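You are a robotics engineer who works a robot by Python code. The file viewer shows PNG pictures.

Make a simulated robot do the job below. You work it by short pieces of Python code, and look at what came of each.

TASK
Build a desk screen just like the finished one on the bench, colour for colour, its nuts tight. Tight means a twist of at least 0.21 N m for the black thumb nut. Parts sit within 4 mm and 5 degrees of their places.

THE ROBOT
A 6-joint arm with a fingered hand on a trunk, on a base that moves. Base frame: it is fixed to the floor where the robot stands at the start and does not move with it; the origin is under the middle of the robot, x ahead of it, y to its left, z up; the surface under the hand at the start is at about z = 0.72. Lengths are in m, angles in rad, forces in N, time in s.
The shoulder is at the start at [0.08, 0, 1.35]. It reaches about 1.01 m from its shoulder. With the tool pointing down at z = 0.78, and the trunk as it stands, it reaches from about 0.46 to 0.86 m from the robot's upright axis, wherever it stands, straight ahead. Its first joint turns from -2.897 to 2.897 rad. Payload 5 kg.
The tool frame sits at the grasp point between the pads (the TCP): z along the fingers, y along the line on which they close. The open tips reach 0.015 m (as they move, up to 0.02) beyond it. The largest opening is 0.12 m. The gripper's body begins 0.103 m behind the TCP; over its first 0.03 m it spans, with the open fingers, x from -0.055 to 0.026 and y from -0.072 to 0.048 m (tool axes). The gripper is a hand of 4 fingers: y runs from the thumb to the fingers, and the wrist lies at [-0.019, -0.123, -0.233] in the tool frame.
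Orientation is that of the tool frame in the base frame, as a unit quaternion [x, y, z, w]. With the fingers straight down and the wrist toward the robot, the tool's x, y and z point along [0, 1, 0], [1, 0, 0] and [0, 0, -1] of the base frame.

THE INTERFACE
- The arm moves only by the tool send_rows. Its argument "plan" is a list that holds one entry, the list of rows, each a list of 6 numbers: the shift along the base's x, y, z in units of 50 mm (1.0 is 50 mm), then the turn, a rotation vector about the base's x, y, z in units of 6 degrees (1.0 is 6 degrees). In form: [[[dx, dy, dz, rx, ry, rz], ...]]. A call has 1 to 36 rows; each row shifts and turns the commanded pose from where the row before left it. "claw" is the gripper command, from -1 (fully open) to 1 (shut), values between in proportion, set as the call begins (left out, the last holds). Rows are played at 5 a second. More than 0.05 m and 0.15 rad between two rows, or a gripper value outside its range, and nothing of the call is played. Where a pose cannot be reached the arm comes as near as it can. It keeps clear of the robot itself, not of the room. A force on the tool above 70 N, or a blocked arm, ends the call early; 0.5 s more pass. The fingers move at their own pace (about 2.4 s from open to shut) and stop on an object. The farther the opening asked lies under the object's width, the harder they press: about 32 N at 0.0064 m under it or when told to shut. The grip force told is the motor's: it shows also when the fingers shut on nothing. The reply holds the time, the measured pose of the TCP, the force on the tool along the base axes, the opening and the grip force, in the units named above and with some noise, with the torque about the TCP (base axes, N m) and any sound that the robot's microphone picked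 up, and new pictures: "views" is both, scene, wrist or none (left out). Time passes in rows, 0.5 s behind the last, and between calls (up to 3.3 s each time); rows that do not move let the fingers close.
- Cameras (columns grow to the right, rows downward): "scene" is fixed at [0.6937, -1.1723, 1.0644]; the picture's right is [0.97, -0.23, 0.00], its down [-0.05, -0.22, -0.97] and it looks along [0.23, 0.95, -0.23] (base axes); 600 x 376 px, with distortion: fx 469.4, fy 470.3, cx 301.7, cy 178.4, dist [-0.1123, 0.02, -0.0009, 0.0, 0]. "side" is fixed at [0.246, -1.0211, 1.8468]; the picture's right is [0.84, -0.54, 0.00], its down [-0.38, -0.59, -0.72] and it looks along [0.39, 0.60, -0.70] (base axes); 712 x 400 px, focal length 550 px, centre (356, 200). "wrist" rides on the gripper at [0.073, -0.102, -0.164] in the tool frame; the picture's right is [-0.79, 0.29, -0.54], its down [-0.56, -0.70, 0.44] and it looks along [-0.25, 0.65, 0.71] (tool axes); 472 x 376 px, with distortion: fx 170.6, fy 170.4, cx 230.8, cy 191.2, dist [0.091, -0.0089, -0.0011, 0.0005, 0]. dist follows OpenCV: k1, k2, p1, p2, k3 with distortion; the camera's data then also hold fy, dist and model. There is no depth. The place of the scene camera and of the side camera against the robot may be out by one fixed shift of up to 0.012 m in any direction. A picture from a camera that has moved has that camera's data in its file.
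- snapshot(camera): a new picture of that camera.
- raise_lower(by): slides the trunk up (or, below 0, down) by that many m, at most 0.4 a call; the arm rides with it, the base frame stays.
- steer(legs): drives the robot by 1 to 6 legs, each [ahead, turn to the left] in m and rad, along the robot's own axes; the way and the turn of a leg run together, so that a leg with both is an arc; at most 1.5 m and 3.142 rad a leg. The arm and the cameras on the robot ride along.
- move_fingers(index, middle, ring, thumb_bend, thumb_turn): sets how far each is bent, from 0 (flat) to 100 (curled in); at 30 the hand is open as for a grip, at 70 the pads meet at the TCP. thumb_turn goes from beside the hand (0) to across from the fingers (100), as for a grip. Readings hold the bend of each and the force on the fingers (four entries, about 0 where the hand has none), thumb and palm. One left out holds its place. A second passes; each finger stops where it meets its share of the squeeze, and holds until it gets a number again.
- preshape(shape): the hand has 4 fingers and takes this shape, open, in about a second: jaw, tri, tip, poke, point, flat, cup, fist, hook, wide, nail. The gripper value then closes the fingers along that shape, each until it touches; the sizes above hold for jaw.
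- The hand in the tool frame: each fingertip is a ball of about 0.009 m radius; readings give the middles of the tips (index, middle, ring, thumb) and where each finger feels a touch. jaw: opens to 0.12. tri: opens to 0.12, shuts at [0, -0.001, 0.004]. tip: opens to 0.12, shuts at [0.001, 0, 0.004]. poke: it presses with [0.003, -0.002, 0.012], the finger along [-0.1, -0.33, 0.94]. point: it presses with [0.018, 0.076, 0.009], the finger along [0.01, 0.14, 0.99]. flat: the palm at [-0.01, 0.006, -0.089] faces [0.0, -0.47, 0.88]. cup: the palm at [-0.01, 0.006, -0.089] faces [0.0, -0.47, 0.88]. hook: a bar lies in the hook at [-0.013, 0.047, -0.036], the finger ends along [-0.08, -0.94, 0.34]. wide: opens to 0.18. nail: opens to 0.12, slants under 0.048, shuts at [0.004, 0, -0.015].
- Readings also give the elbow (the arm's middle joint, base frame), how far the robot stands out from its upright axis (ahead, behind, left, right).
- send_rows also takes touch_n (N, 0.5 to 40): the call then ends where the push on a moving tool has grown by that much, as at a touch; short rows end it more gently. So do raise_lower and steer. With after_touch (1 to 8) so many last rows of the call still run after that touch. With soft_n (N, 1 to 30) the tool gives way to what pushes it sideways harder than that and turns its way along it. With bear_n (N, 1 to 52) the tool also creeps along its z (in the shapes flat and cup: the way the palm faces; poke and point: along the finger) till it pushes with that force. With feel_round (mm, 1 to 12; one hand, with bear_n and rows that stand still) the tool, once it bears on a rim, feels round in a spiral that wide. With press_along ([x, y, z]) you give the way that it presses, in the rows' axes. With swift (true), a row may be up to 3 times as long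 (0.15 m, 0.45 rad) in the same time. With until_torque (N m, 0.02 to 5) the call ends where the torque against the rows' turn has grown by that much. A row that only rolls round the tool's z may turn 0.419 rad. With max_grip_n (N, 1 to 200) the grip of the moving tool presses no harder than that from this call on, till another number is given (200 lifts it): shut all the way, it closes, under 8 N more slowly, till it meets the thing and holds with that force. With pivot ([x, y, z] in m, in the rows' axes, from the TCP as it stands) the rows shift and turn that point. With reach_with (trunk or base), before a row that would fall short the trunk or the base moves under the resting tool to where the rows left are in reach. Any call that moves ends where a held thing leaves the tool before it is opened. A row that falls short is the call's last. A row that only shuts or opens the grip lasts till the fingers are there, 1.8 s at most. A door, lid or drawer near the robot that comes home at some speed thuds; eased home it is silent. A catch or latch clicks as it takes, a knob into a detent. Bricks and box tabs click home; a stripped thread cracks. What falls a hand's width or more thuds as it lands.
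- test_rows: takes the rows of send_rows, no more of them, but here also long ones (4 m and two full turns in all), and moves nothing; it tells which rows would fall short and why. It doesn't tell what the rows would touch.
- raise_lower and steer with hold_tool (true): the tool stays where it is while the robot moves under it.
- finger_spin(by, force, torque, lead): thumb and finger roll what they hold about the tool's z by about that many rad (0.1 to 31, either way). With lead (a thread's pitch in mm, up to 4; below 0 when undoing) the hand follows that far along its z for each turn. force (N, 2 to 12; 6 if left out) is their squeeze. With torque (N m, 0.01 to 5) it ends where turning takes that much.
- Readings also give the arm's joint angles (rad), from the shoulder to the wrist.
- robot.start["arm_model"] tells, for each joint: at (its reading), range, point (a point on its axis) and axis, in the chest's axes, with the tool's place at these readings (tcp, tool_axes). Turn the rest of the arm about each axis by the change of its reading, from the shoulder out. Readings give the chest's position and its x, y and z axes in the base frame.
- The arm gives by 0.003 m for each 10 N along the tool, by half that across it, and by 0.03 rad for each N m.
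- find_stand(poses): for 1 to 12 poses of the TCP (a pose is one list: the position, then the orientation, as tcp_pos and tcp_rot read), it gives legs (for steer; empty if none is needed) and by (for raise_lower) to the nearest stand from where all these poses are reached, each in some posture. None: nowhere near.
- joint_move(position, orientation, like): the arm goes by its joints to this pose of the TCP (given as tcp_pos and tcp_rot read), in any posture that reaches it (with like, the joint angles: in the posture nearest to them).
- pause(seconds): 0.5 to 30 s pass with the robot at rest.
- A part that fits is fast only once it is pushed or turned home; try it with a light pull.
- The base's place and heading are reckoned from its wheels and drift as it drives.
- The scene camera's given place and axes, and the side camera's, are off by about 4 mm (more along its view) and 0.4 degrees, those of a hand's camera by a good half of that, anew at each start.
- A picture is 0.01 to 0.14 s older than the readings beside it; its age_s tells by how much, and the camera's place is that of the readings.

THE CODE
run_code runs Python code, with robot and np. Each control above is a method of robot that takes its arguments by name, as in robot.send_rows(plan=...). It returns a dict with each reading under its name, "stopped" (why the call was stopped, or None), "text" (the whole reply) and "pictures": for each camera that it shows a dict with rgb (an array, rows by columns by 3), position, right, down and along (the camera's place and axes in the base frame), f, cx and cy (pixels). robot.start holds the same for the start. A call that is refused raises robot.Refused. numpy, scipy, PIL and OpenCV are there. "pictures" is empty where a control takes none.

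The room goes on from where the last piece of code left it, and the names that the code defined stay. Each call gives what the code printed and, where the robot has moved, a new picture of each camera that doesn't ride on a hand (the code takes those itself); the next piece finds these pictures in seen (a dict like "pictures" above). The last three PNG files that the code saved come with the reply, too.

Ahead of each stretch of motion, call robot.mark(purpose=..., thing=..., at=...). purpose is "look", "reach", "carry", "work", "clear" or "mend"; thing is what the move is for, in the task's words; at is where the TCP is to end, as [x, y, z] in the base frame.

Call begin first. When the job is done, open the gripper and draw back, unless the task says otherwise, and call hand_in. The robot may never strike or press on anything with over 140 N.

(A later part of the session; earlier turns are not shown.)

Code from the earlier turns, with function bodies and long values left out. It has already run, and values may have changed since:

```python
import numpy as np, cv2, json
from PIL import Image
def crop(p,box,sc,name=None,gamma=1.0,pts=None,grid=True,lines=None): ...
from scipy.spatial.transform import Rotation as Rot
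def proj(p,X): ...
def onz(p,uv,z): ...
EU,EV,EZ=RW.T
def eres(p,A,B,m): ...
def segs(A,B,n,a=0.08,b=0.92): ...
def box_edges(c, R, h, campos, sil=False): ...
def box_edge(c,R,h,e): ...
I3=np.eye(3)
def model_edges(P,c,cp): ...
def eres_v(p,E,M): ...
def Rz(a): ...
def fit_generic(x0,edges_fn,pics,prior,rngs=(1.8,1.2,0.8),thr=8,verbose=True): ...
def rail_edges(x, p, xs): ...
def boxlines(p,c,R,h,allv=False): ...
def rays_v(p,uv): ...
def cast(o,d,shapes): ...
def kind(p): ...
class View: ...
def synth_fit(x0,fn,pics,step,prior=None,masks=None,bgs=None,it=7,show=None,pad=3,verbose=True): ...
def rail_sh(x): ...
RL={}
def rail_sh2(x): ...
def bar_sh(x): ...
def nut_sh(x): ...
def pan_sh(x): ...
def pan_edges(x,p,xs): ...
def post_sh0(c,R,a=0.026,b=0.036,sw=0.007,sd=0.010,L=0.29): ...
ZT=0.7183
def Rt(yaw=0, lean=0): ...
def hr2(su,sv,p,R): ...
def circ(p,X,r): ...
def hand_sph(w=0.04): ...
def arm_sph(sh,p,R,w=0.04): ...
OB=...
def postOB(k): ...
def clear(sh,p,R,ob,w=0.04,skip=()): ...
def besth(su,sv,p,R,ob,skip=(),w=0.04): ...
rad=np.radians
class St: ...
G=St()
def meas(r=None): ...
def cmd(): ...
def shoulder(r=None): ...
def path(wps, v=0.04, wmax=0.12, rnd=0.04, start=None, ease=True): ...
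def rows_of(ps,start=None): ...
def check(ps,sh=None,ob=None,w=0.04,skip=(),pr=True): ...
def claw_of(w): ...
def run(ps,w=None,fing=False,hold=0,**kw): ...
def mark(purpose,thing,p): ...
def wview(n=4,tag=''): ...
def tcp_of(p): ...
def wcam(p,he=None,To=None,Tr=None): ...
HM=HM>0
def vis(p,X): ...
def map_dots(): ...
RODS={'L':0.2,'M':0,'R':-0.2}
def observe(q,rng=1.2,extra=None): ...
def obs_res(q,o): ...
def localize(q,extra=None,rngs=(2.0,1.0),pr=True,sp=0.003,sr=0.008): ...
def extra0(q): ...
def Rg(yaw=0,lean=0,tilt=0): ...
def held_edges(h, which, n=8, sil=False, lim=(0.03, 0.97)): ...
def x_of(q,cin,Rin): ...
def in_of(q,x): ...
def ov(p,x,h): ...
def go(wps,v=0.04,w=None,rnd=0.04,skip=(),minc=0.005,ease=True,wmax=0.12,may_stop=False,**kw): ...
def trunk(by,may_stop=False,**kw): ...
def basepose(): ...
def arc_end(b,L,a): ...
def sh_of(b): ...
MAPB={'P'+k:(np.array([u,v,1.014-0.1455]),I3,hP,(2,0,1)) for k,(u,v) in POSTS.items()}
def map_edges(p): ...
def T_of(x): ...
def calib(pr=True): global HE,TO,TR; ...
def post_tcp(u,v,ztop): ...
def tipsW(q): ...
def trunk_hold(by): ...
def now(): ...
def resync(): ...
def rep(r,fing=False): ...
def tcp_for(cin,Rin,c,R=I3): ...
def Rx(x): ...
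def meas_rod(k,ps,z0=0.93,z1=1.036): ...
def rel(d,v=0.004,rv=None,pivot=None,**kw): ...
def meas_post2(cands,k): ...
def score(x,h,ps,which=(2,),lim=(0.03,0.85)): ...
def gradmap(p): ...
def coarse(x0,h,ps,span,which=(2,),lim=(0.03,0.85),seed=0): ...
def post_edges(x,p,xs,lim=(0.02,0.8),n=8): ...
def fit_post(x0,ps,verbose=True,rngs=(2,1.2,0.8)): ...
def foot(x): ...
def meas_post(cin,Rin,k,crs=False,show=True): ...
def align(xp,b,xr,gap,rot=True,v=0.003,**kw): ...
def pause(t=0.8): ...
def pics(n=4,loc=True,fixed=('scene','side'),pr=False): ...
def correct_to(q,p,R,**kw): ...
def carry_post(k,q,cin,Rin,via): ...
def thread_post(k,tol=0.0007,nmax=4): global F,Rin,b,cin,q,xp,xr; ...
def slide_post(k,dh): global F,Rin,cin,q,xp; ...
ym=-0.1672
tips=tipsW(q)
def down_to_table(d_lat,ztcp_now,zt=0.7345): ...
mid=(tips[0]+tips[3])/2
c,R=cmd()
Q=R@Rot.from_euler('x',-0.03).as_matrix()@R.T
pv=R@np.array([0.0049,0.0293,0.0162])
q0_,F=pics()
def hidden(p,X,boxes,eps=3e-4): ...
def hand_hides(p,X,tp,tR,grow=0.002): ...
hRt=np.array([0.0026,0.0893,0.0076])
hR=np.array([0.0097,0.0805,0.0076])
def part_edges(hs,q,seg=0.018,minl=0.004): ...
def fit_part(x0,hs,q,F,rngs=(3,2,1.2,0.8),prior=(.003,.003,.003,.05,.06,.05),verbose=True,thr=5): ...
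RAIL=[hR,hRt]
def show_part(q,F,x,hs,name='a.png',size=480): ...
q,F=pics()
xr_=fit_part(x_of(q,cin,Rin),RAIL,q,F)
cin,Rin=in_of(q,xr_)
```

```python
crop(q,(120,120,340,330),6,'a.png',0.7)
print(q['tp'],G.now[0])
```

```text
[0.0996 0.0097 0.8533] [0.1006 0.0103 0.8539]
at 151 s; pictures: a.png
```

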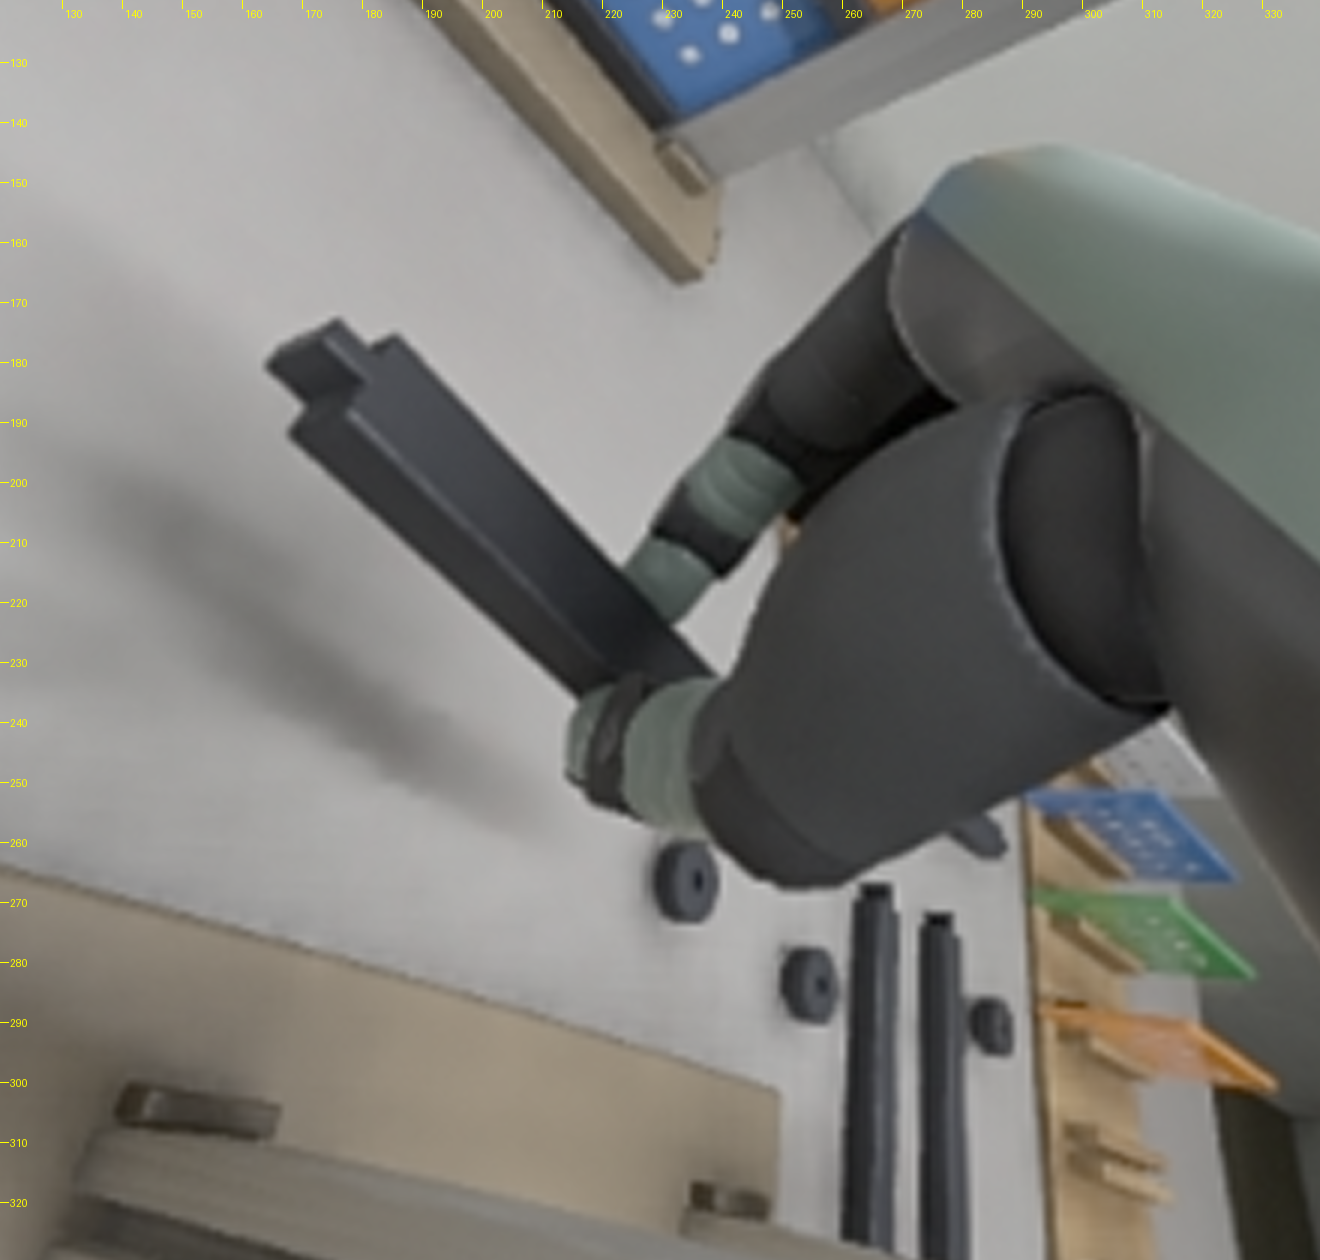

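```python
ZP=1.0286; BAY={'L':(0.1,'L','M'),'R':(-0.1,'M','R')}
pt,Rt_=tcp_for(cin,Rin,(0,-0.1,ZP+0.0076+0.004)); resync(); c,R=cmd()
go([(c+[0,0,0.16],R),(c+[-0.005,-0.005,0.235],R),(pt+[0.012,0.012,0.045],Rt_),(pt+[0,0,0.025],Rt_),(pt,Rt_)],v=0.03,rnd=0.015,minc=0.004,hold=2,fing=True)
PSTATE={k:np.array([0,RODS[k],0.0]) for k in'LMR'}
def meas_posts(ks,q,F):
    for k in ks:
        others=[v[:3] for kk,v in MAPB.items() if kk!='p'+k]; cache={}
        def fn(x,p,xs):
            X=np.array([x[0],x[1],ZP-0.1455,0,0,x[2],0,-0.0002,0.0038]); Xs=np.array([0,RODS[k],ZP-0.1455,0,0,0,0,0,0.0038])
            E=post_edges(X,p,Xs,lim=(0.55,0.97),n=5)
            if id(p) not in cache:
                E0=post_edges(Xs,p,Xs,lim=(0.55,0.97),n=5); m=E0.mean(1)
                cache[id(p)]=(m[:,2]>0.8)&~hidden(p,m,others)&~hand_hides(p,m,q['tp'],q['tR'])
            return E[cache[id(p)]]
        x=fit_generic([0,RODS[k],0],fn,[q]+list(F.values()),[0.0006,0.0006,0.02],rngs=(1.0,0.7),verbose=False)
        x[:2]=np.array([0,RODS[k]])+np.clip(x[:2]-[0,RODS[k]],-0.0009,0.0009); PSTATE[k]=x
def entry_err(x,bay,hz):
    vc,a,b=BAY[bay]; R=Rx(x); out=[]
    for k,sg in((a,1),(b,-1)):
        t=x[:3]+R@np.array([0,sg*0.086,-hz]); s_=PSTATE[k]; su=s_[0]+sg*0.014*s_[2]
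        out.append((t[0]-su,t[2]-ZP))
    ev_=(x[:3]+R@np.array([0,0,-hz]))[1]-(PSTATE[a][1]+PSTATE[b][1])/2
    return np.array(out),ev_
def meas_part(hs,bay,show=True,posts=True,rngs=(3,2,1.2,0.8),crs=False):
    global q,F,xq,cin,Rin,EE,EV
    q,F=pics(n=5); x0=x_of(q,cin,Rin)
    if crs: x0,_=coarse(x0,hs[0],[q]+list(F.values()),[0.003,0.002,0.002,0.05,0.03,0.07],which=(0,1,2),lim=(0.05,0.95))
    xq=fit_part(x0,hs,q,F,rngs=rngs); cin,Rin=in_of(q,xq)
    if posts: meas_posts(BAY[bay][1:],q,F)
    EE,EV=entry_err(xq,bay,hs[0][2])
    print('ends (du,gap) mm',np.round(EE*1e3,1).tolist(),'dv %.1f'%(EV*1e3),'rot mrad',np.round(xq[3:]*1e3),'in hand',cin,'posts',{k:np.round((PSTATE[k]-[0,RODS[k],0])*1e3,1).tolist() for k in BAY[bay][1:]})
    if show: show_part(q,F,xq,hs,size=400)
meas_part(RAIL,'R')
```

```text
rows 16 clear 0.007 pL/4 at row 0; joint margin 0.38 at row 0
t 154.6 | tcp [-0.0029 -0.0961  1.0515] err mm [-2.3  1.8  0.3] mrad [-4.7 -2.8  2.6] | F [-0.4 -0.1 -0.8] T [-0.02  0.01  0.02] w 0.0142 g 6.1 h 1.553
   ff [6.2, 0.0, 0.0, 0.1, 6.2, 0.0] tips [[0.0022, 0.0157, 0.0049], [-0.0107, -0.0034, -0.0701], [-0.0329, -0.0052, -0.078], [-0.0005, -0.0175, 0.0035]]
   >> touch: [[0.0019, 0.01, 0.0058], -, -, [-0.0001, -0.0108, 0.0043]]
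n [18, 24, 22] med res px 0.18 x [-0.0019 -0.0981  1.0418  0.0038  0.0094 -0.0008] sd [0.0002 0.0002 0.0002 0.0029 0.0114 0.0029]
ends (du,gap) mm [[-2.2, 5.9], [-2.3, 5.2]] dv 1.7 rot mrad [ 4.  9. -1.] in hand [0.0023 0.0004 0.0104] posts {'M': [-0.1, 0.4, 26.1], 'R': [0.2, 0.2, -0.9]}
at 155 s; pictures: scene, side, a.png
```

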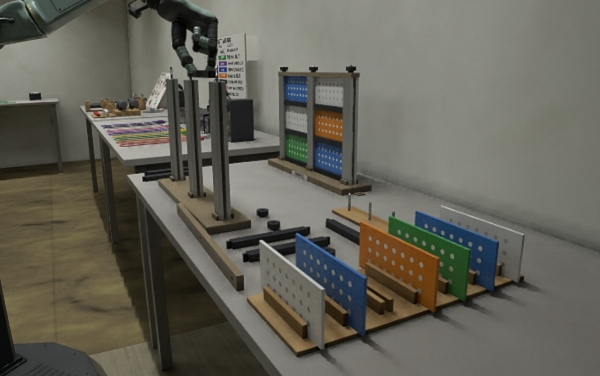

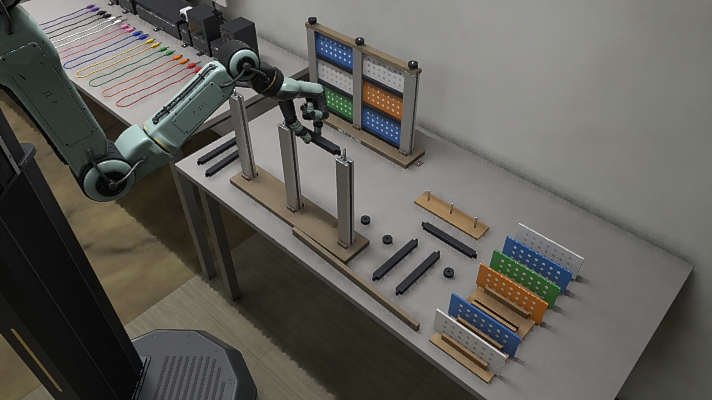

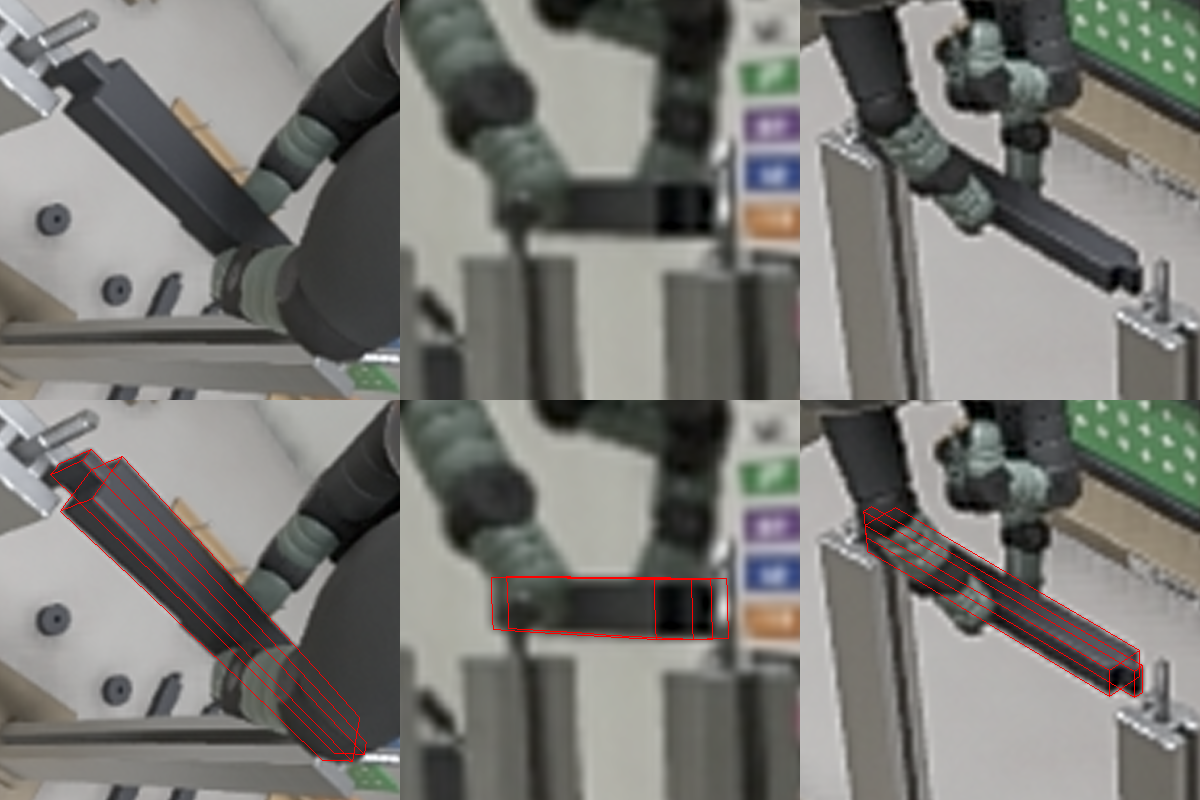

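```python
hR[2]=hRt[2]=0.0072
def align_part(gap,gain=1.0,hold=2,level=True):
    du=EE[:,0].mean(); dyaw=(EE[0,0]-EE[1,0])/0.172; dlev=-(EE[0,1]-EE[1,1])/0.172
    rv=np.array([dlev if (level and abs(dlev)>0.008) else 0,-xq[4] if abs(xq[4])>0.03 else 0,dyaw*gain if abs(dyaw)>0.004 else 0])
    g=EE[:,1].mean() if rv[0] else EE[:,1].min()
    pv=xq[:3]-q['tp']+G.now[0]
    return rel([-du*gain,-EV*gain,gap-g],v=0.002,rv=rv,pivot=pv,wmax=0.015,hold=hold)
def enter_part(hs,bay,thing,tolu=0.0007,tolv=0.0011,nmax=4):
    for i in range(nmax+1):
        k=1.35 if i>1 else 1
        if np.abs(EE[:,0]).max()<tolu*k and abs(EV)<tolv*k and EE[:,1].min()<0.0035: break
        if i==nmax: print('not aligned'); return False
        align_part(0.0018,1.0 if np.abs(EE[:,0]).max()>0.0018 else 0.8)
        meas_part(hs,bay,show=False,posts=False)
    c,R=cmd(); e=np.array([-EE[:,0].mean(),-EV,0])*0.5; g=EE[:,1].max()
    r=run([(c+e+[0,0,-z],R) for z in np.linspace(0.0008,g+0.004,5)],hold=2)
    meas_part(hs,bay,posts=False)
    return EE[:,1].max()<-0.002
mark('work','rail',(0,-0.1,0.753))
print(enter_part(RAIL,'R','rail'))
```

```text
rows 3 clear 0.064 pM/20 at row 0; joint margin 0.54 at row 0
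t 155.7 | tcp [ 0.0019 -0.0984  1.0458] err mm [ 0.2  1.2 -1.9] mrad [-2.5 -0.7  1.5] | F [-0.2 -0.  -0.2] T [-0.01  0.   -0.01] w 0.0142 g 6.8 h 1.553
n [17, 23, 25] med res px 0.17 x [ 0.0009 -0.1007  1.0376  0.0145  0.03    0.0037] sd [0.0002 0.0002 0.0002 0.0032 0.011  0.0028]
ends (du,gap) mm [[0.1, 3.1], [0.8, 0.6]] dv -0.9 rot mrad [14. 30.  4.] in hand [0.0029 0.0003 0.0102] posts {'M': [-0.1, 0.4, 26.1], 'R': [0.2, 0.2, -0.9]}
rows 1 clear 0.063 pM/20 at row 0; joint margin 0.55 at row 0
t 156.4 | tcp [-0.0004 -0.0998  1.0474] err mm [-1.8 -1.1 -0.3] mrad [-2.  -5.1  4.2] | F [-0.6  0.4 -0.7] T [ 0.01  0.01 -0.02] w 0.0142 g 6.2 h 1.553
n [18, 24, 24] med res px 0.17 x [ 0.0003 -0.1007  1.0378  0.0016  0.0109  0.0068] sd [0.0002 0.0002 0.0002 0.0042 0.0121 0.0038]
ends (du,gap) mm [[-0.7, 2.1], [0.6, 1.9]] dv -1.0 rot mrad [ 2. 11.  7.] in hand [0.0026 0.0004 0.01  ] posts {'M': [-0.1, 0.4, 26.1], 'R': [0.2, 0.2, -0.9]}
t 157.9 | tcp [-0.0002 -0.0974  1.0398] err mm [-1.5  0.8 -1.7] mrad [-1.2 -3.7  3.8] | F [ 0.1  0.1 -0.6] T [0.04 0.03 0.05] w 0.0142 g 5.8 h 1.553
n [19, 20, 22] med res px 0.22 x [ 0.0004 -0.1001  1.0303  0.0082  0.0147 -0.0073] sd [0.0002 0.0003 0.0002 0.0037 0.0124 0.0035]
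ends (du,gap) mm [[0.6, -4.8], [-0.6, -6.2]] dv -0.3 rot mrad [ 8. 15. -7.] in hand [0.0023 0.0008 0.011 ] posts {'M': [-0.1, 0.4, 26.1], 'R': [0.2, 0.2, -0.9]}
True
at 158 s; pictures: scene, side, a.png
```

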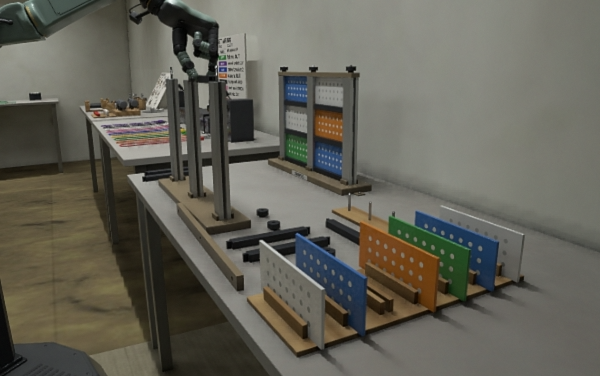

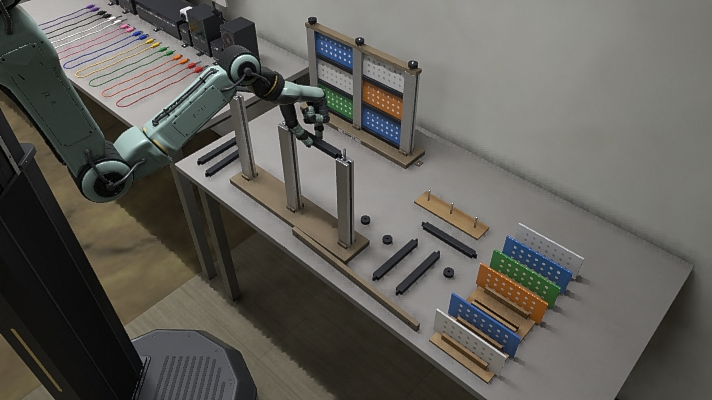

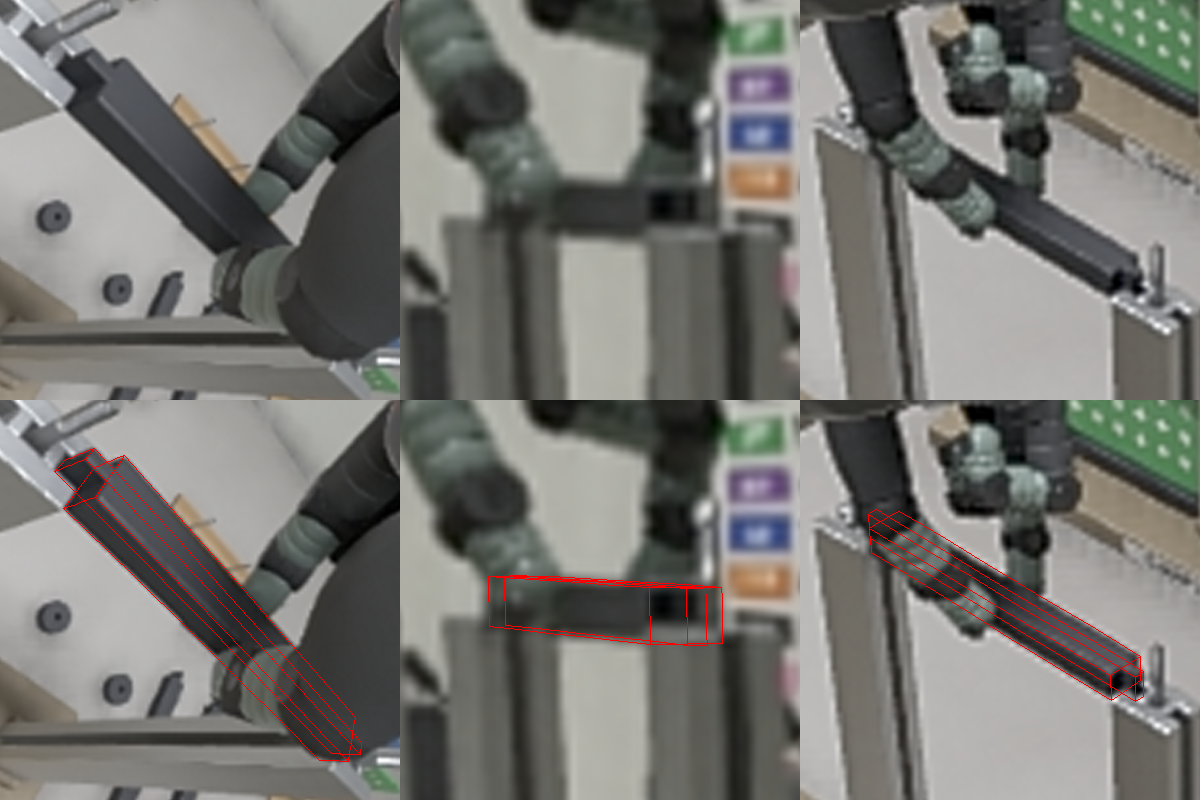

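```python
ZB=0.7372
def lower_part(hs,bay,zseat,dh,thing,touch=3.0):
    c,R=cmd(); hz=hs[0][2]; tot=xq[2]-hz-zseat; pre=tot-dh-0.012
    sh=shoulder(); cl=min(clear(sh-[0,0,dh*f],c-[0,0,(tot)*f],R,OB,G.r['gripper_width'])[0] for f in np.linspace(0,1,8)); print('clear',cl,'arm part',pre); assert cl>0.006 and pre>-0.001
    if pre>0.003: go([(c+[-EE[:,0].mean(),-EV,-pre],R)],v=0.025)
    if dh>0: trunk(-dh)
    meas_part(hs,bay,show=False,posts=False)
    g=xq[2]-hz-zseat; c,R=cmd(); e=np.array([-EE[:,0].mean(),-EV,0])*0.7
    zs=np.r_[np.linspace(0.003,g-0.003,max(2,int(g/0.004))),g-0.0015,g,g+0.0015,g+0.003,g+0.0045]
    r=run([(c+e+[0,0,-z],R) for z in zs],touch_n=touch,fing=True)
    meas_part(hs,bay,posts=False); print('bottom',xq[2]-hz,'seat',zseat)
lower_part(RAIL,'R',ZB,0.26,'rail',touch=2.5)
```

```text
clear 0.009907410972605057 arm part 0.013879388952539828
rows 3 clear 0.054 pR/26 at row 2; joint margin 0.57 at row 0
t 158.8 | tcp [ 0.0001 -0.0979  1.0277] err mm [-1.2  0.  -0. ] mrad [-2.1 -4.6  4.1] | F [ 0.3  0.2 -0.9] T [-0.02  0.01  0.  ] w 0.0142 g 6.0 h 1.553
t 162.4 | tcp [ 0.0001 -0.0978  0.7686] err mm [-1.1  0.2  1. ] mrad [-1.2 -6.5  3.6] | F [ 0.   0.5 -0.8] T [-0.03  0.03 -0.01] w 0.0142 g 6.2 h 1.296
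n [9, 11, 11] med res px 0.07 x [-0.0005 -0.0972  0.7603  0.0099  0.0008  0.0144] sd [0.0006 0.0012 0.0008 0.0097 0.015  0.0072]
ends (du,gap) mm [[-2.1, -274.7], [0.5, -276.4]] dv 2.6 rot mrad [10.  1. 14.] in hand [ 0.0035 -0.0005  0.0078] posts {'M': [-0.1, 0.4, 26.1], 'R': [0.2, 0.2, -0.9]}
t 164.0 | tcp [ 0.0009 -0.0989  0.7551] err mm [0. 0. 0.] mrad [0. 0. 0.] | F [0.1 0.3 2. ] T [ 0.   -0.03 -0.05] w 0.0127 g 8.2 h 1.296
   ff [7.4, 0.0, 0.0, 0.0, 7.8, 0.1] tips [[0.0018, 0.0153, 0.0049], [-0.0107, -0.0034, -0.0701], [-0.0329, -0.0052, -0.078], [-0.0015, -0.0184, 0.0036]]
   >> touch: [[0.0024, 0.0093, 0.0051], -, -, [0.0, -0.0113, 0.0049]]
   >> stopped in row 6: the force on the tool changed by as much as was asked; the commanded pose now lies on the row's line, as far along as the tool got
n [12, 10, 11] med res px 0.09 x [-0.0003 -0.0992  0.7465  0.0009  0.0079  0.0091] sd [0.0006 0.0004 0.0007 0.0108 0.0112 0.009 ]
ends (du,gap) mm [[-1.4, -289.2], [0.2, -289.4]] dv 0.5 rot mrad [1. 8. 9.] in hand [ 0.0039 -0.0004  0.0087] posts {'M': [-0.1, 0.4, 26.1], 'R': [0.2, 0.2, -0.9]}
bottom 0.7392955579048396 seat 0.7372
at 164 s; pictures: scene, side, a.png
```

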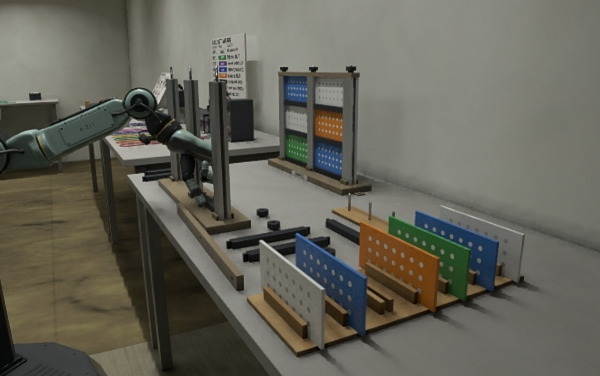

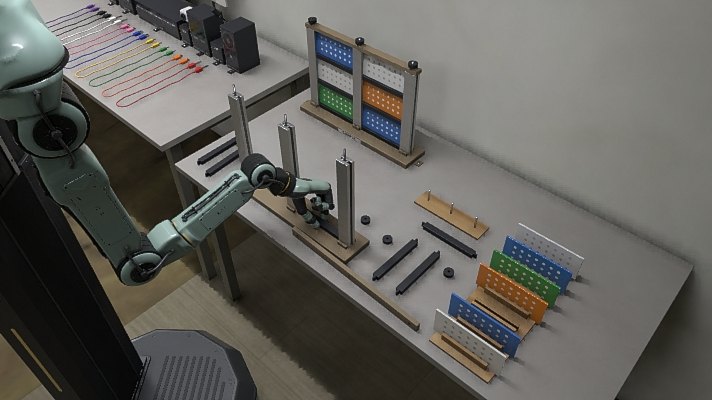

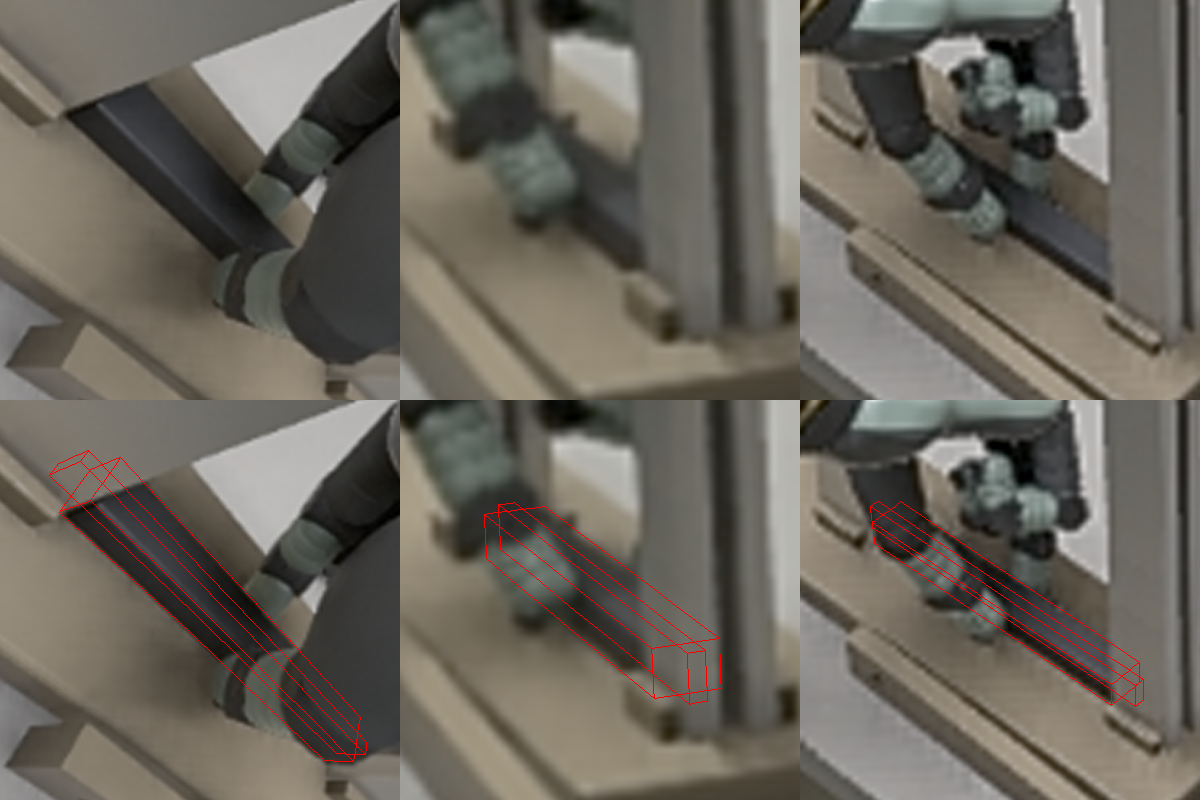

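```python
def fit_table_rail(x3,ps,masks=None,show=None):
    return synth_fit([*x3,0.0196,0.0142,0.161,0.1786,0.0056,ZT],rail_sh2,ps,[5e-4,5e-4,5e-3,0,0,0,0,0,0],masks=masks,show=show,pad=2,it=9)
def two_ends(p,a,b):
    A=onz(p,a,ZT+0.014); B=onz(p,b,ZT+0.014); d=B-A; return [*(A+B)[:2]/2,np.arctan2(-d[0],d[1])%np.pi]
crop(F['side'],(185,125,260,185),14,'a.png',0.7,lines=sum([boxlines(F['side'],*rail_sh2(RL[k])[0][1:4]) for k in('l1','l2')],[]))
MAPB['rR0']=(np.array([0,-0.1,ZB+0.0072]),I3,hR,())
mark('clear','rail',(-0.11,-0.07,0.81))
r=run([],w=0.034,hold=1); resync(); c,R=cmd()
Rl=Rg(RL['l1'][2]-np.pi,0,-0.03); l1=np.array([*RL['l1'][:2],0.765])
wps=[(c+[0,0,0.035],R),((-0.115,-0.085,0.815),Rt(0,rad(12))),((-0.135,0.14,0.83),Rt(rad(-25),0)),((-0.11,0.31,0.83),Rt(rad(-70),0)),(l1+[0,0.003,0.05],Rl),(l1,Rl)]
ps=path(wps,rnd=0.03); check(ps,w=0.036); print(robot.test_rows(plan=[rows_of(ps)])['text'].split('\n')[0])
```

```text
t 165.7 | tcp [ 0.0009 -0.0996  0.756 ] err mm [ 0.  -0.7  1. ] mrad [-1.2 -0.2 -0.3] | F [-0.3  0.   0.9] T [ 0.04  0.15 -0.02] w 0.0335 g 0.1 h 1.296
rows 22 clear 0.011 pM/13 at row 0; joint margin -0.26 at row 16
would fall short: row 13, 14, 15, 16, 17 (row 13: joint 5 at its end (1 is at the shoulder); short by 0.009 m and 0.035 rad; the last pose is in reach with the trunk moved by 0.05 m; with reach_with the robot looks for a place from which the rows are in reach)
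at 166 s; pictures: scene, side, a.png
```

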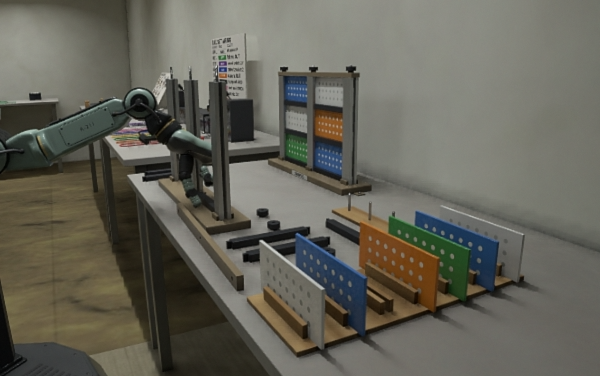

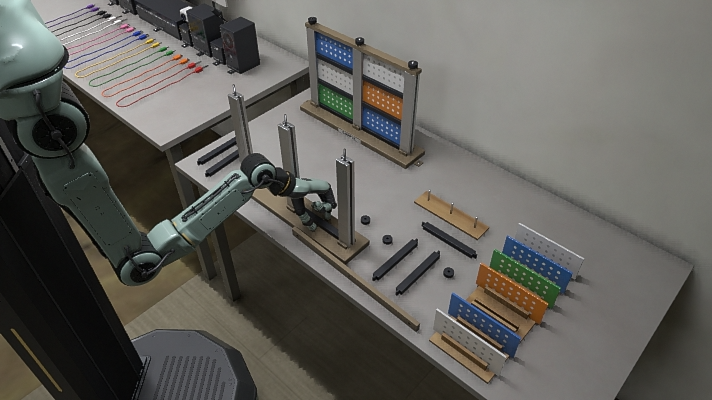

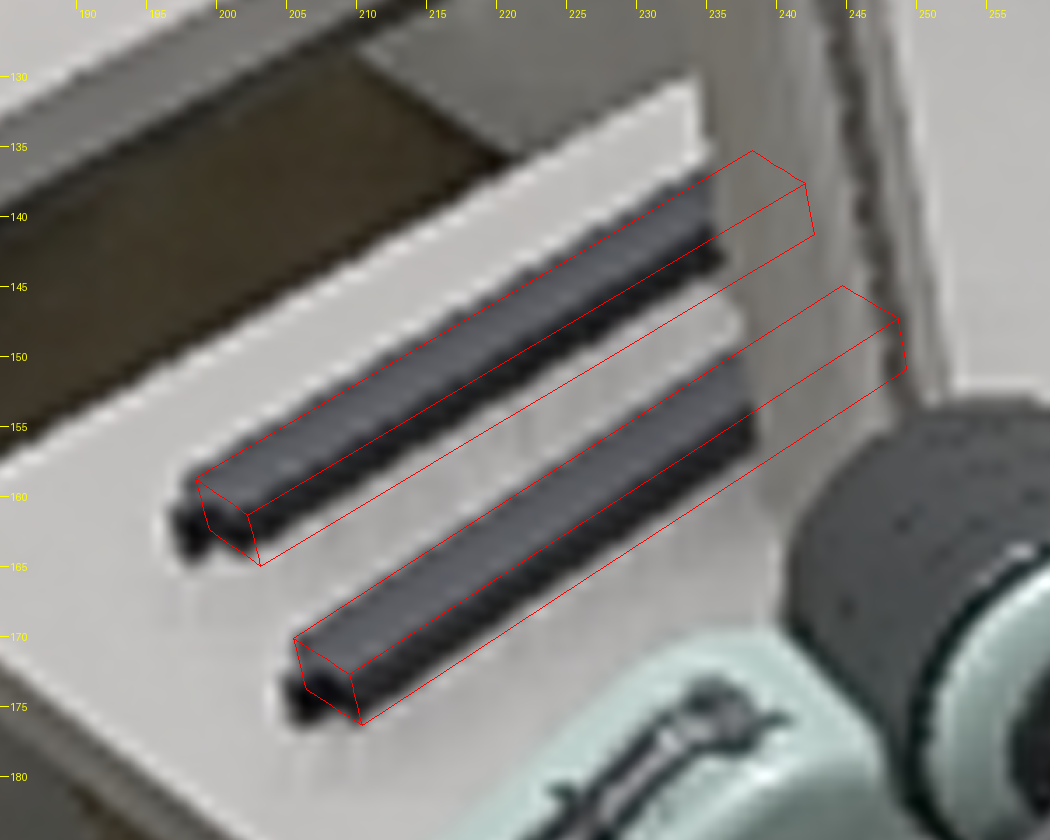

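```python
RL['l1'][:2]=[0.0085,0.321]; RL['l2'][:2]=[0.025,0.381]
l1=np.array([0.0085,0.321,0.762])
best=[]
for y1 in(-10,-25):
  for v2,u2,y2 in((0.33,-0.10,-35),(0.36,-0.08,-40),(0.38,-0.08,-50),(0.35,-0.05,-50),(0.33,-0.06,-45)):
    for z2 in(0.79,0.81):
        wps=[(c+[0,0,0.035],R),((-0.115,-0.085,0.81),Rt(0,rad(12))),((-0.125,0.16,0.80),Rt(rad(y1),0)),((u2,v2,z2),Rt(rad(y2),0)),(l1+[0,0.01,0.02],Rl),(l1,Rl)]
        ps=path(wps,rnd=0.03); a,m=check(ps[3:],w=0.036,pr=False); best.append((round(m,3),round(a,3),y1,v2,u2,y2,z2,len(ps)))
best.sort(reverse=True); print(best[:8]); print(clear(shoulder(),l1,Rl,OB),clear(shoulder(),l1-[0,0,0.027],Rl,OB))
```

```text
[(np.float64(-0.063), np.float64(0.02), -10, 0.35, -0.05, -50, 0.79, 24), (np.float64(-0.063), np.float64(0.018), -25, 0.35, -0.05, -50, 0.79, 23), (np.float64(-0.064), np.float64(0.032), -25, 0.36, -0.08, -40, 0.79, 25), (np.float64(-0.064), np.float64(0.031), -10, 0.36, -0.08, -40, 0.79, 25), (np.float64(-0.064), np.float64(0.021), -10, 0.33, -0.06, -45, 0.79, 24), (np.float64(-0.064), np.float64(0.018), -25, 0.33, -0.06, -45, 0.79, 23), (np.float64(-0.068), np.float64(0.038), -25, 0.33, -0.1, -35, 0.79, 25), (np.float64(-0.068), np.float64(0.037), -10, 0.33, -0.1, -35, 0.79, 25)]
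(np.float64(0.03871998060826379), np.float64(-0.02750909135444113), 'pL/22') (np.float64(0.03871998060826379), np.float64(0.044740819949533606), 'pL/22')
at 166 s; pictures: none, as the robot has not moved
```

```python
sh=shoulder()
for k in('l1','l2'):
    for le in(0,-5):
        R_=Rg(RL[k][2]-np.pi,rad(le),-0.03)
        print(k,le,[(round(h,2),round(clear((sh[0],sh[1],h),(*RL[k][:2],0.735),R_,OB,0.03)[1],2)) for h in np.arange(1.2,1.43,0.02)])
for le in(-3,-5,-7): print(le,clear((sh[0],sh[1],1.3),(0,0.1,0.755),Rg(0,rad(le),-0.03),OB,0.03))
```

```text
l1 0 [(np.float64(1.2), np.float64(-0.18)), (np.float64(1.22), np.float64(-0.14)), (np.float64(1.24), np.float64(-0.1)), (np.float64(1.26), np.float64(-0.05)), (np.float64(1.28), np.float64(0.0)), (np.float64(1.3), np.float64(0.06)), (np.float64(1.32), np.float64(0.12)), (np.float64(1.34), np.float64(0.18)), (np.float64(1.36), np.float64(0.13)), (np.float64(1.38), -1), (np.float64(1.4), -1), (np.float64(1.42), -1)]
l1 -5 [(np.float64(1.2), np.float64(-0.16)), (np.float64(1.22), np.float64(-0.12)), (np.float64(1.24), np.float64(-0.08)), (np.float64(1.26), np.float64(-0.03)), (np.float64(1.28), np.float64(0.02)), (np.float64(1.3), np.float64(0.07)), (np.float64(1.32), np.float64(0.12)), (np.float64(1.34), np.float64(0.18)), (np.float64(1.36), np.float64(0.19)), (np.float64(1.38), np.float64(0.13)), (np.float64(1.4), -1), (np.float64(1.42), -1)]
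l2 0 [(np.float64(1.2), np.float64(-0.07)), (np.float64(1.22), np.float64(-0.02)), (np.float64(1.24), np.float64(0.05)), (np.float64(1.26), np.float64(0.1)), (np.float64(1.28), -1), (np.float64(1.3), -1), (np.float64(1.32), -1), (np.float64(1.34), -1), (np.float64(1.36), -1), (np.float64(1.38), -1), (np.float64(1.4), -1), (np.float64(1.42), -1)]
l2 -5 [(np.float64(1.2), np.float64(-0.07)), (np.float64(1.22), np.float64(-0.02)), (np.float64(1.24), np.float64(0.03)), (np.float64(1.26), np.float64(0.09)), (np.float64(1.28), np.float64(0.13)), (np.float64(1.3), -1), (np.float64(1.32), -1), (np.float64(1.34), -1), (np.float64(1.36), -1), (np.float64(1.38), -1), (np.float64(1.4), -1), (np.float64(1.42), -1)]
-3 (np.float64(0.015207789656644714), np.float64(0.5972526349313638), 'pM/7')
-5 (np.float64(0.011419648514809075), np.float64(0.5985914904936045), 'pM/7')
-7 (np.float64(0.007695568431875903), np.float64(0.6010461257867399), 'pM/7')
at 166 s; pictures: none, as the robot has not moved
```

```python
trunk(0.058); c,R=cmd()
Rl=Rg(RL['l1'][2]-np.pi,rad(-3),-0.03); l1=np.array([0.0085,0.321,0.758])
wps=[((-0.115,-0.085,0.81),Rt(0,rad(12))),((-0.125,0.16,0.80),Rt(rad(-12),0)),((-0.085,0.345,0.79),Rt(rad(-40),0)),(l1+[0,0.008,0.02],Rl),(l1,Rl)]
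ps=path(wps,rnd=0.03); a,m=check(ps,w=0.036); print(robot.test_rows(plan=[rows_of(ps)])['text'].split('\n')[0])
assert a>0.008 and m>0.0
mark('reach','rail',l1-[0,0,0.023])
r=run(ps,w=0.038); assert not r['stopped']
q,F=pics(pr=True); print(q['tp']-l1)
x=fit_table_rail(RL['l1'][:3],[q],[~HM],show='b.png')
tips=tipsW(q); crop(q,(100,100,400,350),4,'a.png',0.7,lines=[circ(q,t,0.009) for t in tips[[0,3]]]+boxlines(q,*rail_sh2(x)[0][1:4]))
```

```text
t 167.0 | tcp [ 0.0005 -0.1002  0.8131] err mm [-0.4 -0.6 -0.9] mrad [-0.9 -1.7  1.1] | F [ 0.4  0.7 -0.2] T [ 0.03 -0.01 -0.03] w 0.0325 g 0.0 h 1.355
rows 23 clear 0.013 pM/13 at row 0; joint margin 0.09 at row 19
every row is in reach
t 172.0 | tcp [0.0074 0.3227 0.7575] err mm [-1.1  1.7 -0.5] mrad [ 7.3 -0.2  0.4] | F [0.1 1.  0.1] T [ 0.01  0.03 -0.01] w 0.0356 g 0.1 h 1.355
loc: dots 0 edges 84 shift mm [ 2.  -0.2  3.1] rot mrad [-0.4  0.6 -1.3] sd [0.5 1.1 1.5 1.7 1.5 0.6] med 0.61
[0.0006 0.0015 0.0026]
x [0.0097 0.3099 1.7972 0.0196 0.0142 0.161  0.1786 0.0056 0.7183] sd [0.0001 0.0001 0.0022 0.     0.     0.     0.     0.     0.    ] res [12.2]
at 172 s; pictures: scene, side, b.png, a.png
```

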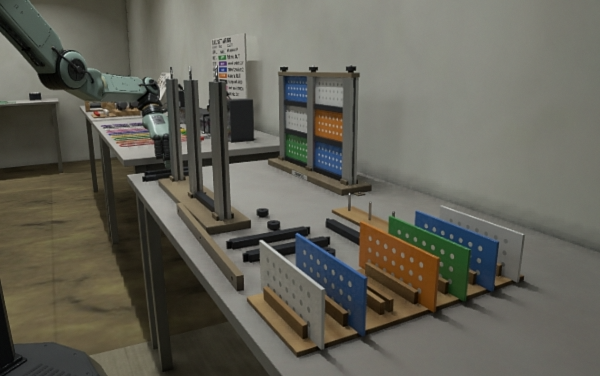

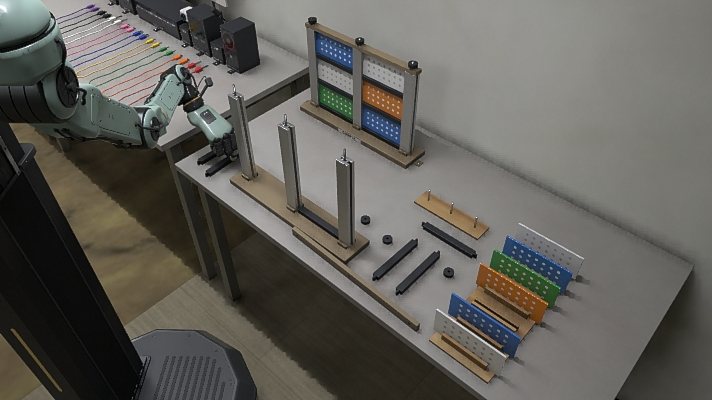

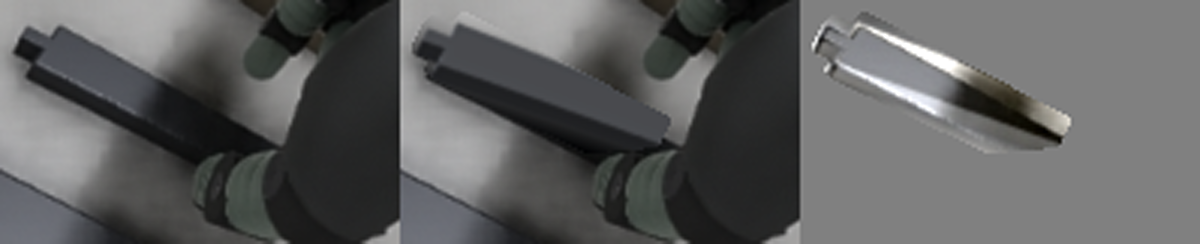

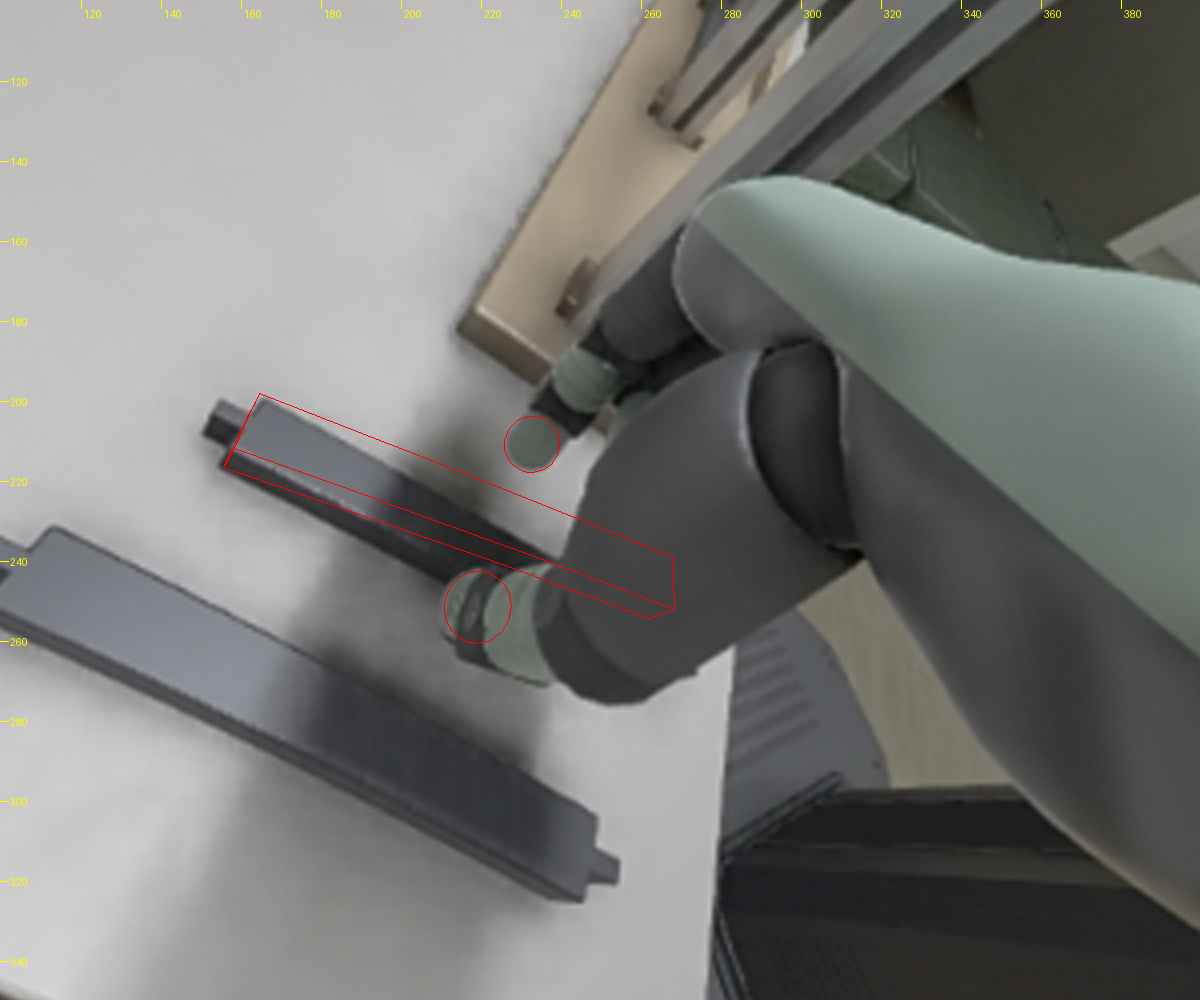

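```python
import inspect
names=['now','cmd','resync','shoulder','mark','path','rows_of','check','clear','run','go','rel','correct_to','trunk','trunk_hold','pause','rep','Rt','Rg','pics','tipsW','calib','localize','wcam','wview','avg','crop','rect','proj','onz','circ','ov','boxlines','x_of','in_of','tcp_for','fit_generic','held_edges','coarse','fit_part','show_part','meas_rod','down_to_table','meas_part','align_part','enter_part','lower_part','basepose','arc_end','sh_of']
for n in ['RAIL','hPan','hB','hE','hP','ZP','ZB','ZT','ZR','BAY','RODS','RL','NUT','BARE','RACK','PANS','STAND','TS','PSTATE']:
    print(n,globals()[n])
print(type(OB),type(MAPB))
print(OB if not isinstance(OB,dict) else {k:v for k,v in OB.items()})
print(MAPB.keys() if isinstance(MAPB,dict) else len(MAPB))
q,F=pics(n=5)
Image.fromarray(q['rgb'].astype(np.uint8)).resize((944,752),Image.LANCZOS).save('a.png')
Image.fromarray(F['side']['rgb'].astype(np.uint8)).resize((1424,800),Image.LANCZOS).save('b.png')
Image.fromarray(F['scene']['rgb'].astype(np.uint8)).resize((1200,752),Image.LANCZOS).save('c.png')
```

```text
RAIL [array([0.0097, 0.0805, 0.0072]), array([0.0026, 0.0893, 0.0072])]
hPan [0.0025 0.0897 0.0398]
hB [0.013  0.2215 0.0052]
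hE [0.0052 0.2215 0.013 ]
hP [0.0127 0.0178 0.1455]
ZP 1.0286
ZB 0.7372
ZT 0.7183
ZR 1.0595
BAY {'L': (0.1, 'L', 'M'), 'R': (-0.1, 'M', 'R')}
RODS {'L': 0.2, 'M': 0, 'R': -0.2}
RL {'mid': array([ 0.1008,  0.0074, -0.1672,  0.019 ,  0.015 ,  0.161 ,  0.1785,  0.005 ,  0.7183]), 'r1': array([ 0.0526, -0.3283,  1.5601,  0.019 ,  0.015 ,  0.161 ,  0.1785,  0.005 ,  0.7183]), 'far': array([ 0.2026, -0.391 ,  0.0055,  0.019 ,  0.015 ,  0.161 ,  0.1785,  0.005 ,  0.7183]), 'r2': array([ 0.0578, -0.3994,  1.5716,  0.019 ,  0.015 ,  0.161 ,  0.1785,  0.005 ,  0.7183]), 'l1': array([0.0085, 0.321 , 1.6181, 0.019 , 0.015 , 0.161 , 0.1785, 0.005 , 0.7183]), 'l2': array([0.025 , 0.381 , 1.5839, 0.019 , 0.015 , 0.161 , 0.1785, 0.005 , 0.7183])}
NUT {'n1': array([ 0.1043, -0.1753,  0.7333,  0.0133,  0.011 ,  0.0097,  0.0045]), 'n2': array([ 0.0892, -0.2688,  0.7335,  0.0133,  0.011 ,  0.0082,  0.0063]), 'n3': array([ 0.107 , -0.4591,  0.7345,  0.0135,  0.0106,  0.007 ,  0.005 ])}
BARE [-0.0702 -0.2807  0.7322  0.0027 -0.0155 -0.0337]
RACK [(0, 'w'), (1, 'b'), (3, 'o'), (4, 'g'), (5, 'b'), (6, 'w')]
PANS {0: 'w', 1: 'b', 3: 'o', 4: 'g', 5: 'b', 6: 'w'}
STAND 1
TS {0: array([ 0.0001, -0.0008,  0.    ,  0.0003,  0.0001,  0.0001]), 1: array([ 0.0009, -0.0045,  0.0001,  0.0001, -0.0003, -0.0051])}
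PSTATE {'L': array([0. , 0.2, 0. ]), 'M': array([-0.0001,  0.0004,  0.0261]), 'R': array([ 0.0002, -0.1998, -0.0009])}
<class 'dict'> <class 'dict'>
{'table': ((0.2, -0.24, 0.69), (0.315, 0.67, 0.0283)), 'base': ((0, 0, 0.7274), (0.05, 0.24, 0.009)), 'sample': ((0.409, 0.1228, 0.887), (0.015, 0.222, 0.17)), 'table2': ((0.2, 1.2, 0.72), (0.33, 0.7, 0.03)), 'wall': ((0.62, 0, 1), (0.05, 2, 1)), 'rodL': ((0, 0.2, 0.897), (0.003, 0.003, 0.162)), 'rodM': ((0, 0, 0.897), (0.003, 0.003, 0.162)), 'rodR': ((0, -0.2, 0.897), (0.003, 0.003, 0.162)), 'pan0': ((-0.0515, -0.6185, 0.766), (0.003, 0.09, 0.04)), 'pan1': ((0.0085, -0.6185, 0.766), (0.003, 0.09, 0.04)), 'pan3': ((0.1285, -0.6185, 0.766), (0.003, 0.09, 0.04)), 'pan4': ((0.1885, -0.6185, 0.766), (0.003, 0.09, 0.04)), 'pan5': ((0.2485, -0.6185, 0.766), (0.003, 0.09, 0.04)), 'pan6': ((0.3085, -0.6185, 0.766), (0.003, 0.09, 0.04)), 'bar': ((-0.0702, -0.2807, 0.7315), (0.012, 0.222, 0.013)), 'pL': ((0, 0.2, 0.882), (0.013, 0.018, 0.146)), 'pM': ((0, 0, 0.882), (0.013, 0.018, 0.146)), 'pR': ((0, -0.2, 0.882), (0.013, 0.018, 0.146))}
dict_keys(['bar', 'r1', 'r2', 'far', 'pan0', 'pan1', 'pan3', 'pan4', 'pan5', 'pan6', 'pL', 'pM', 'pR', 'rR0'])
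at 172 s; pictures: a.png, b.png, c.png
```

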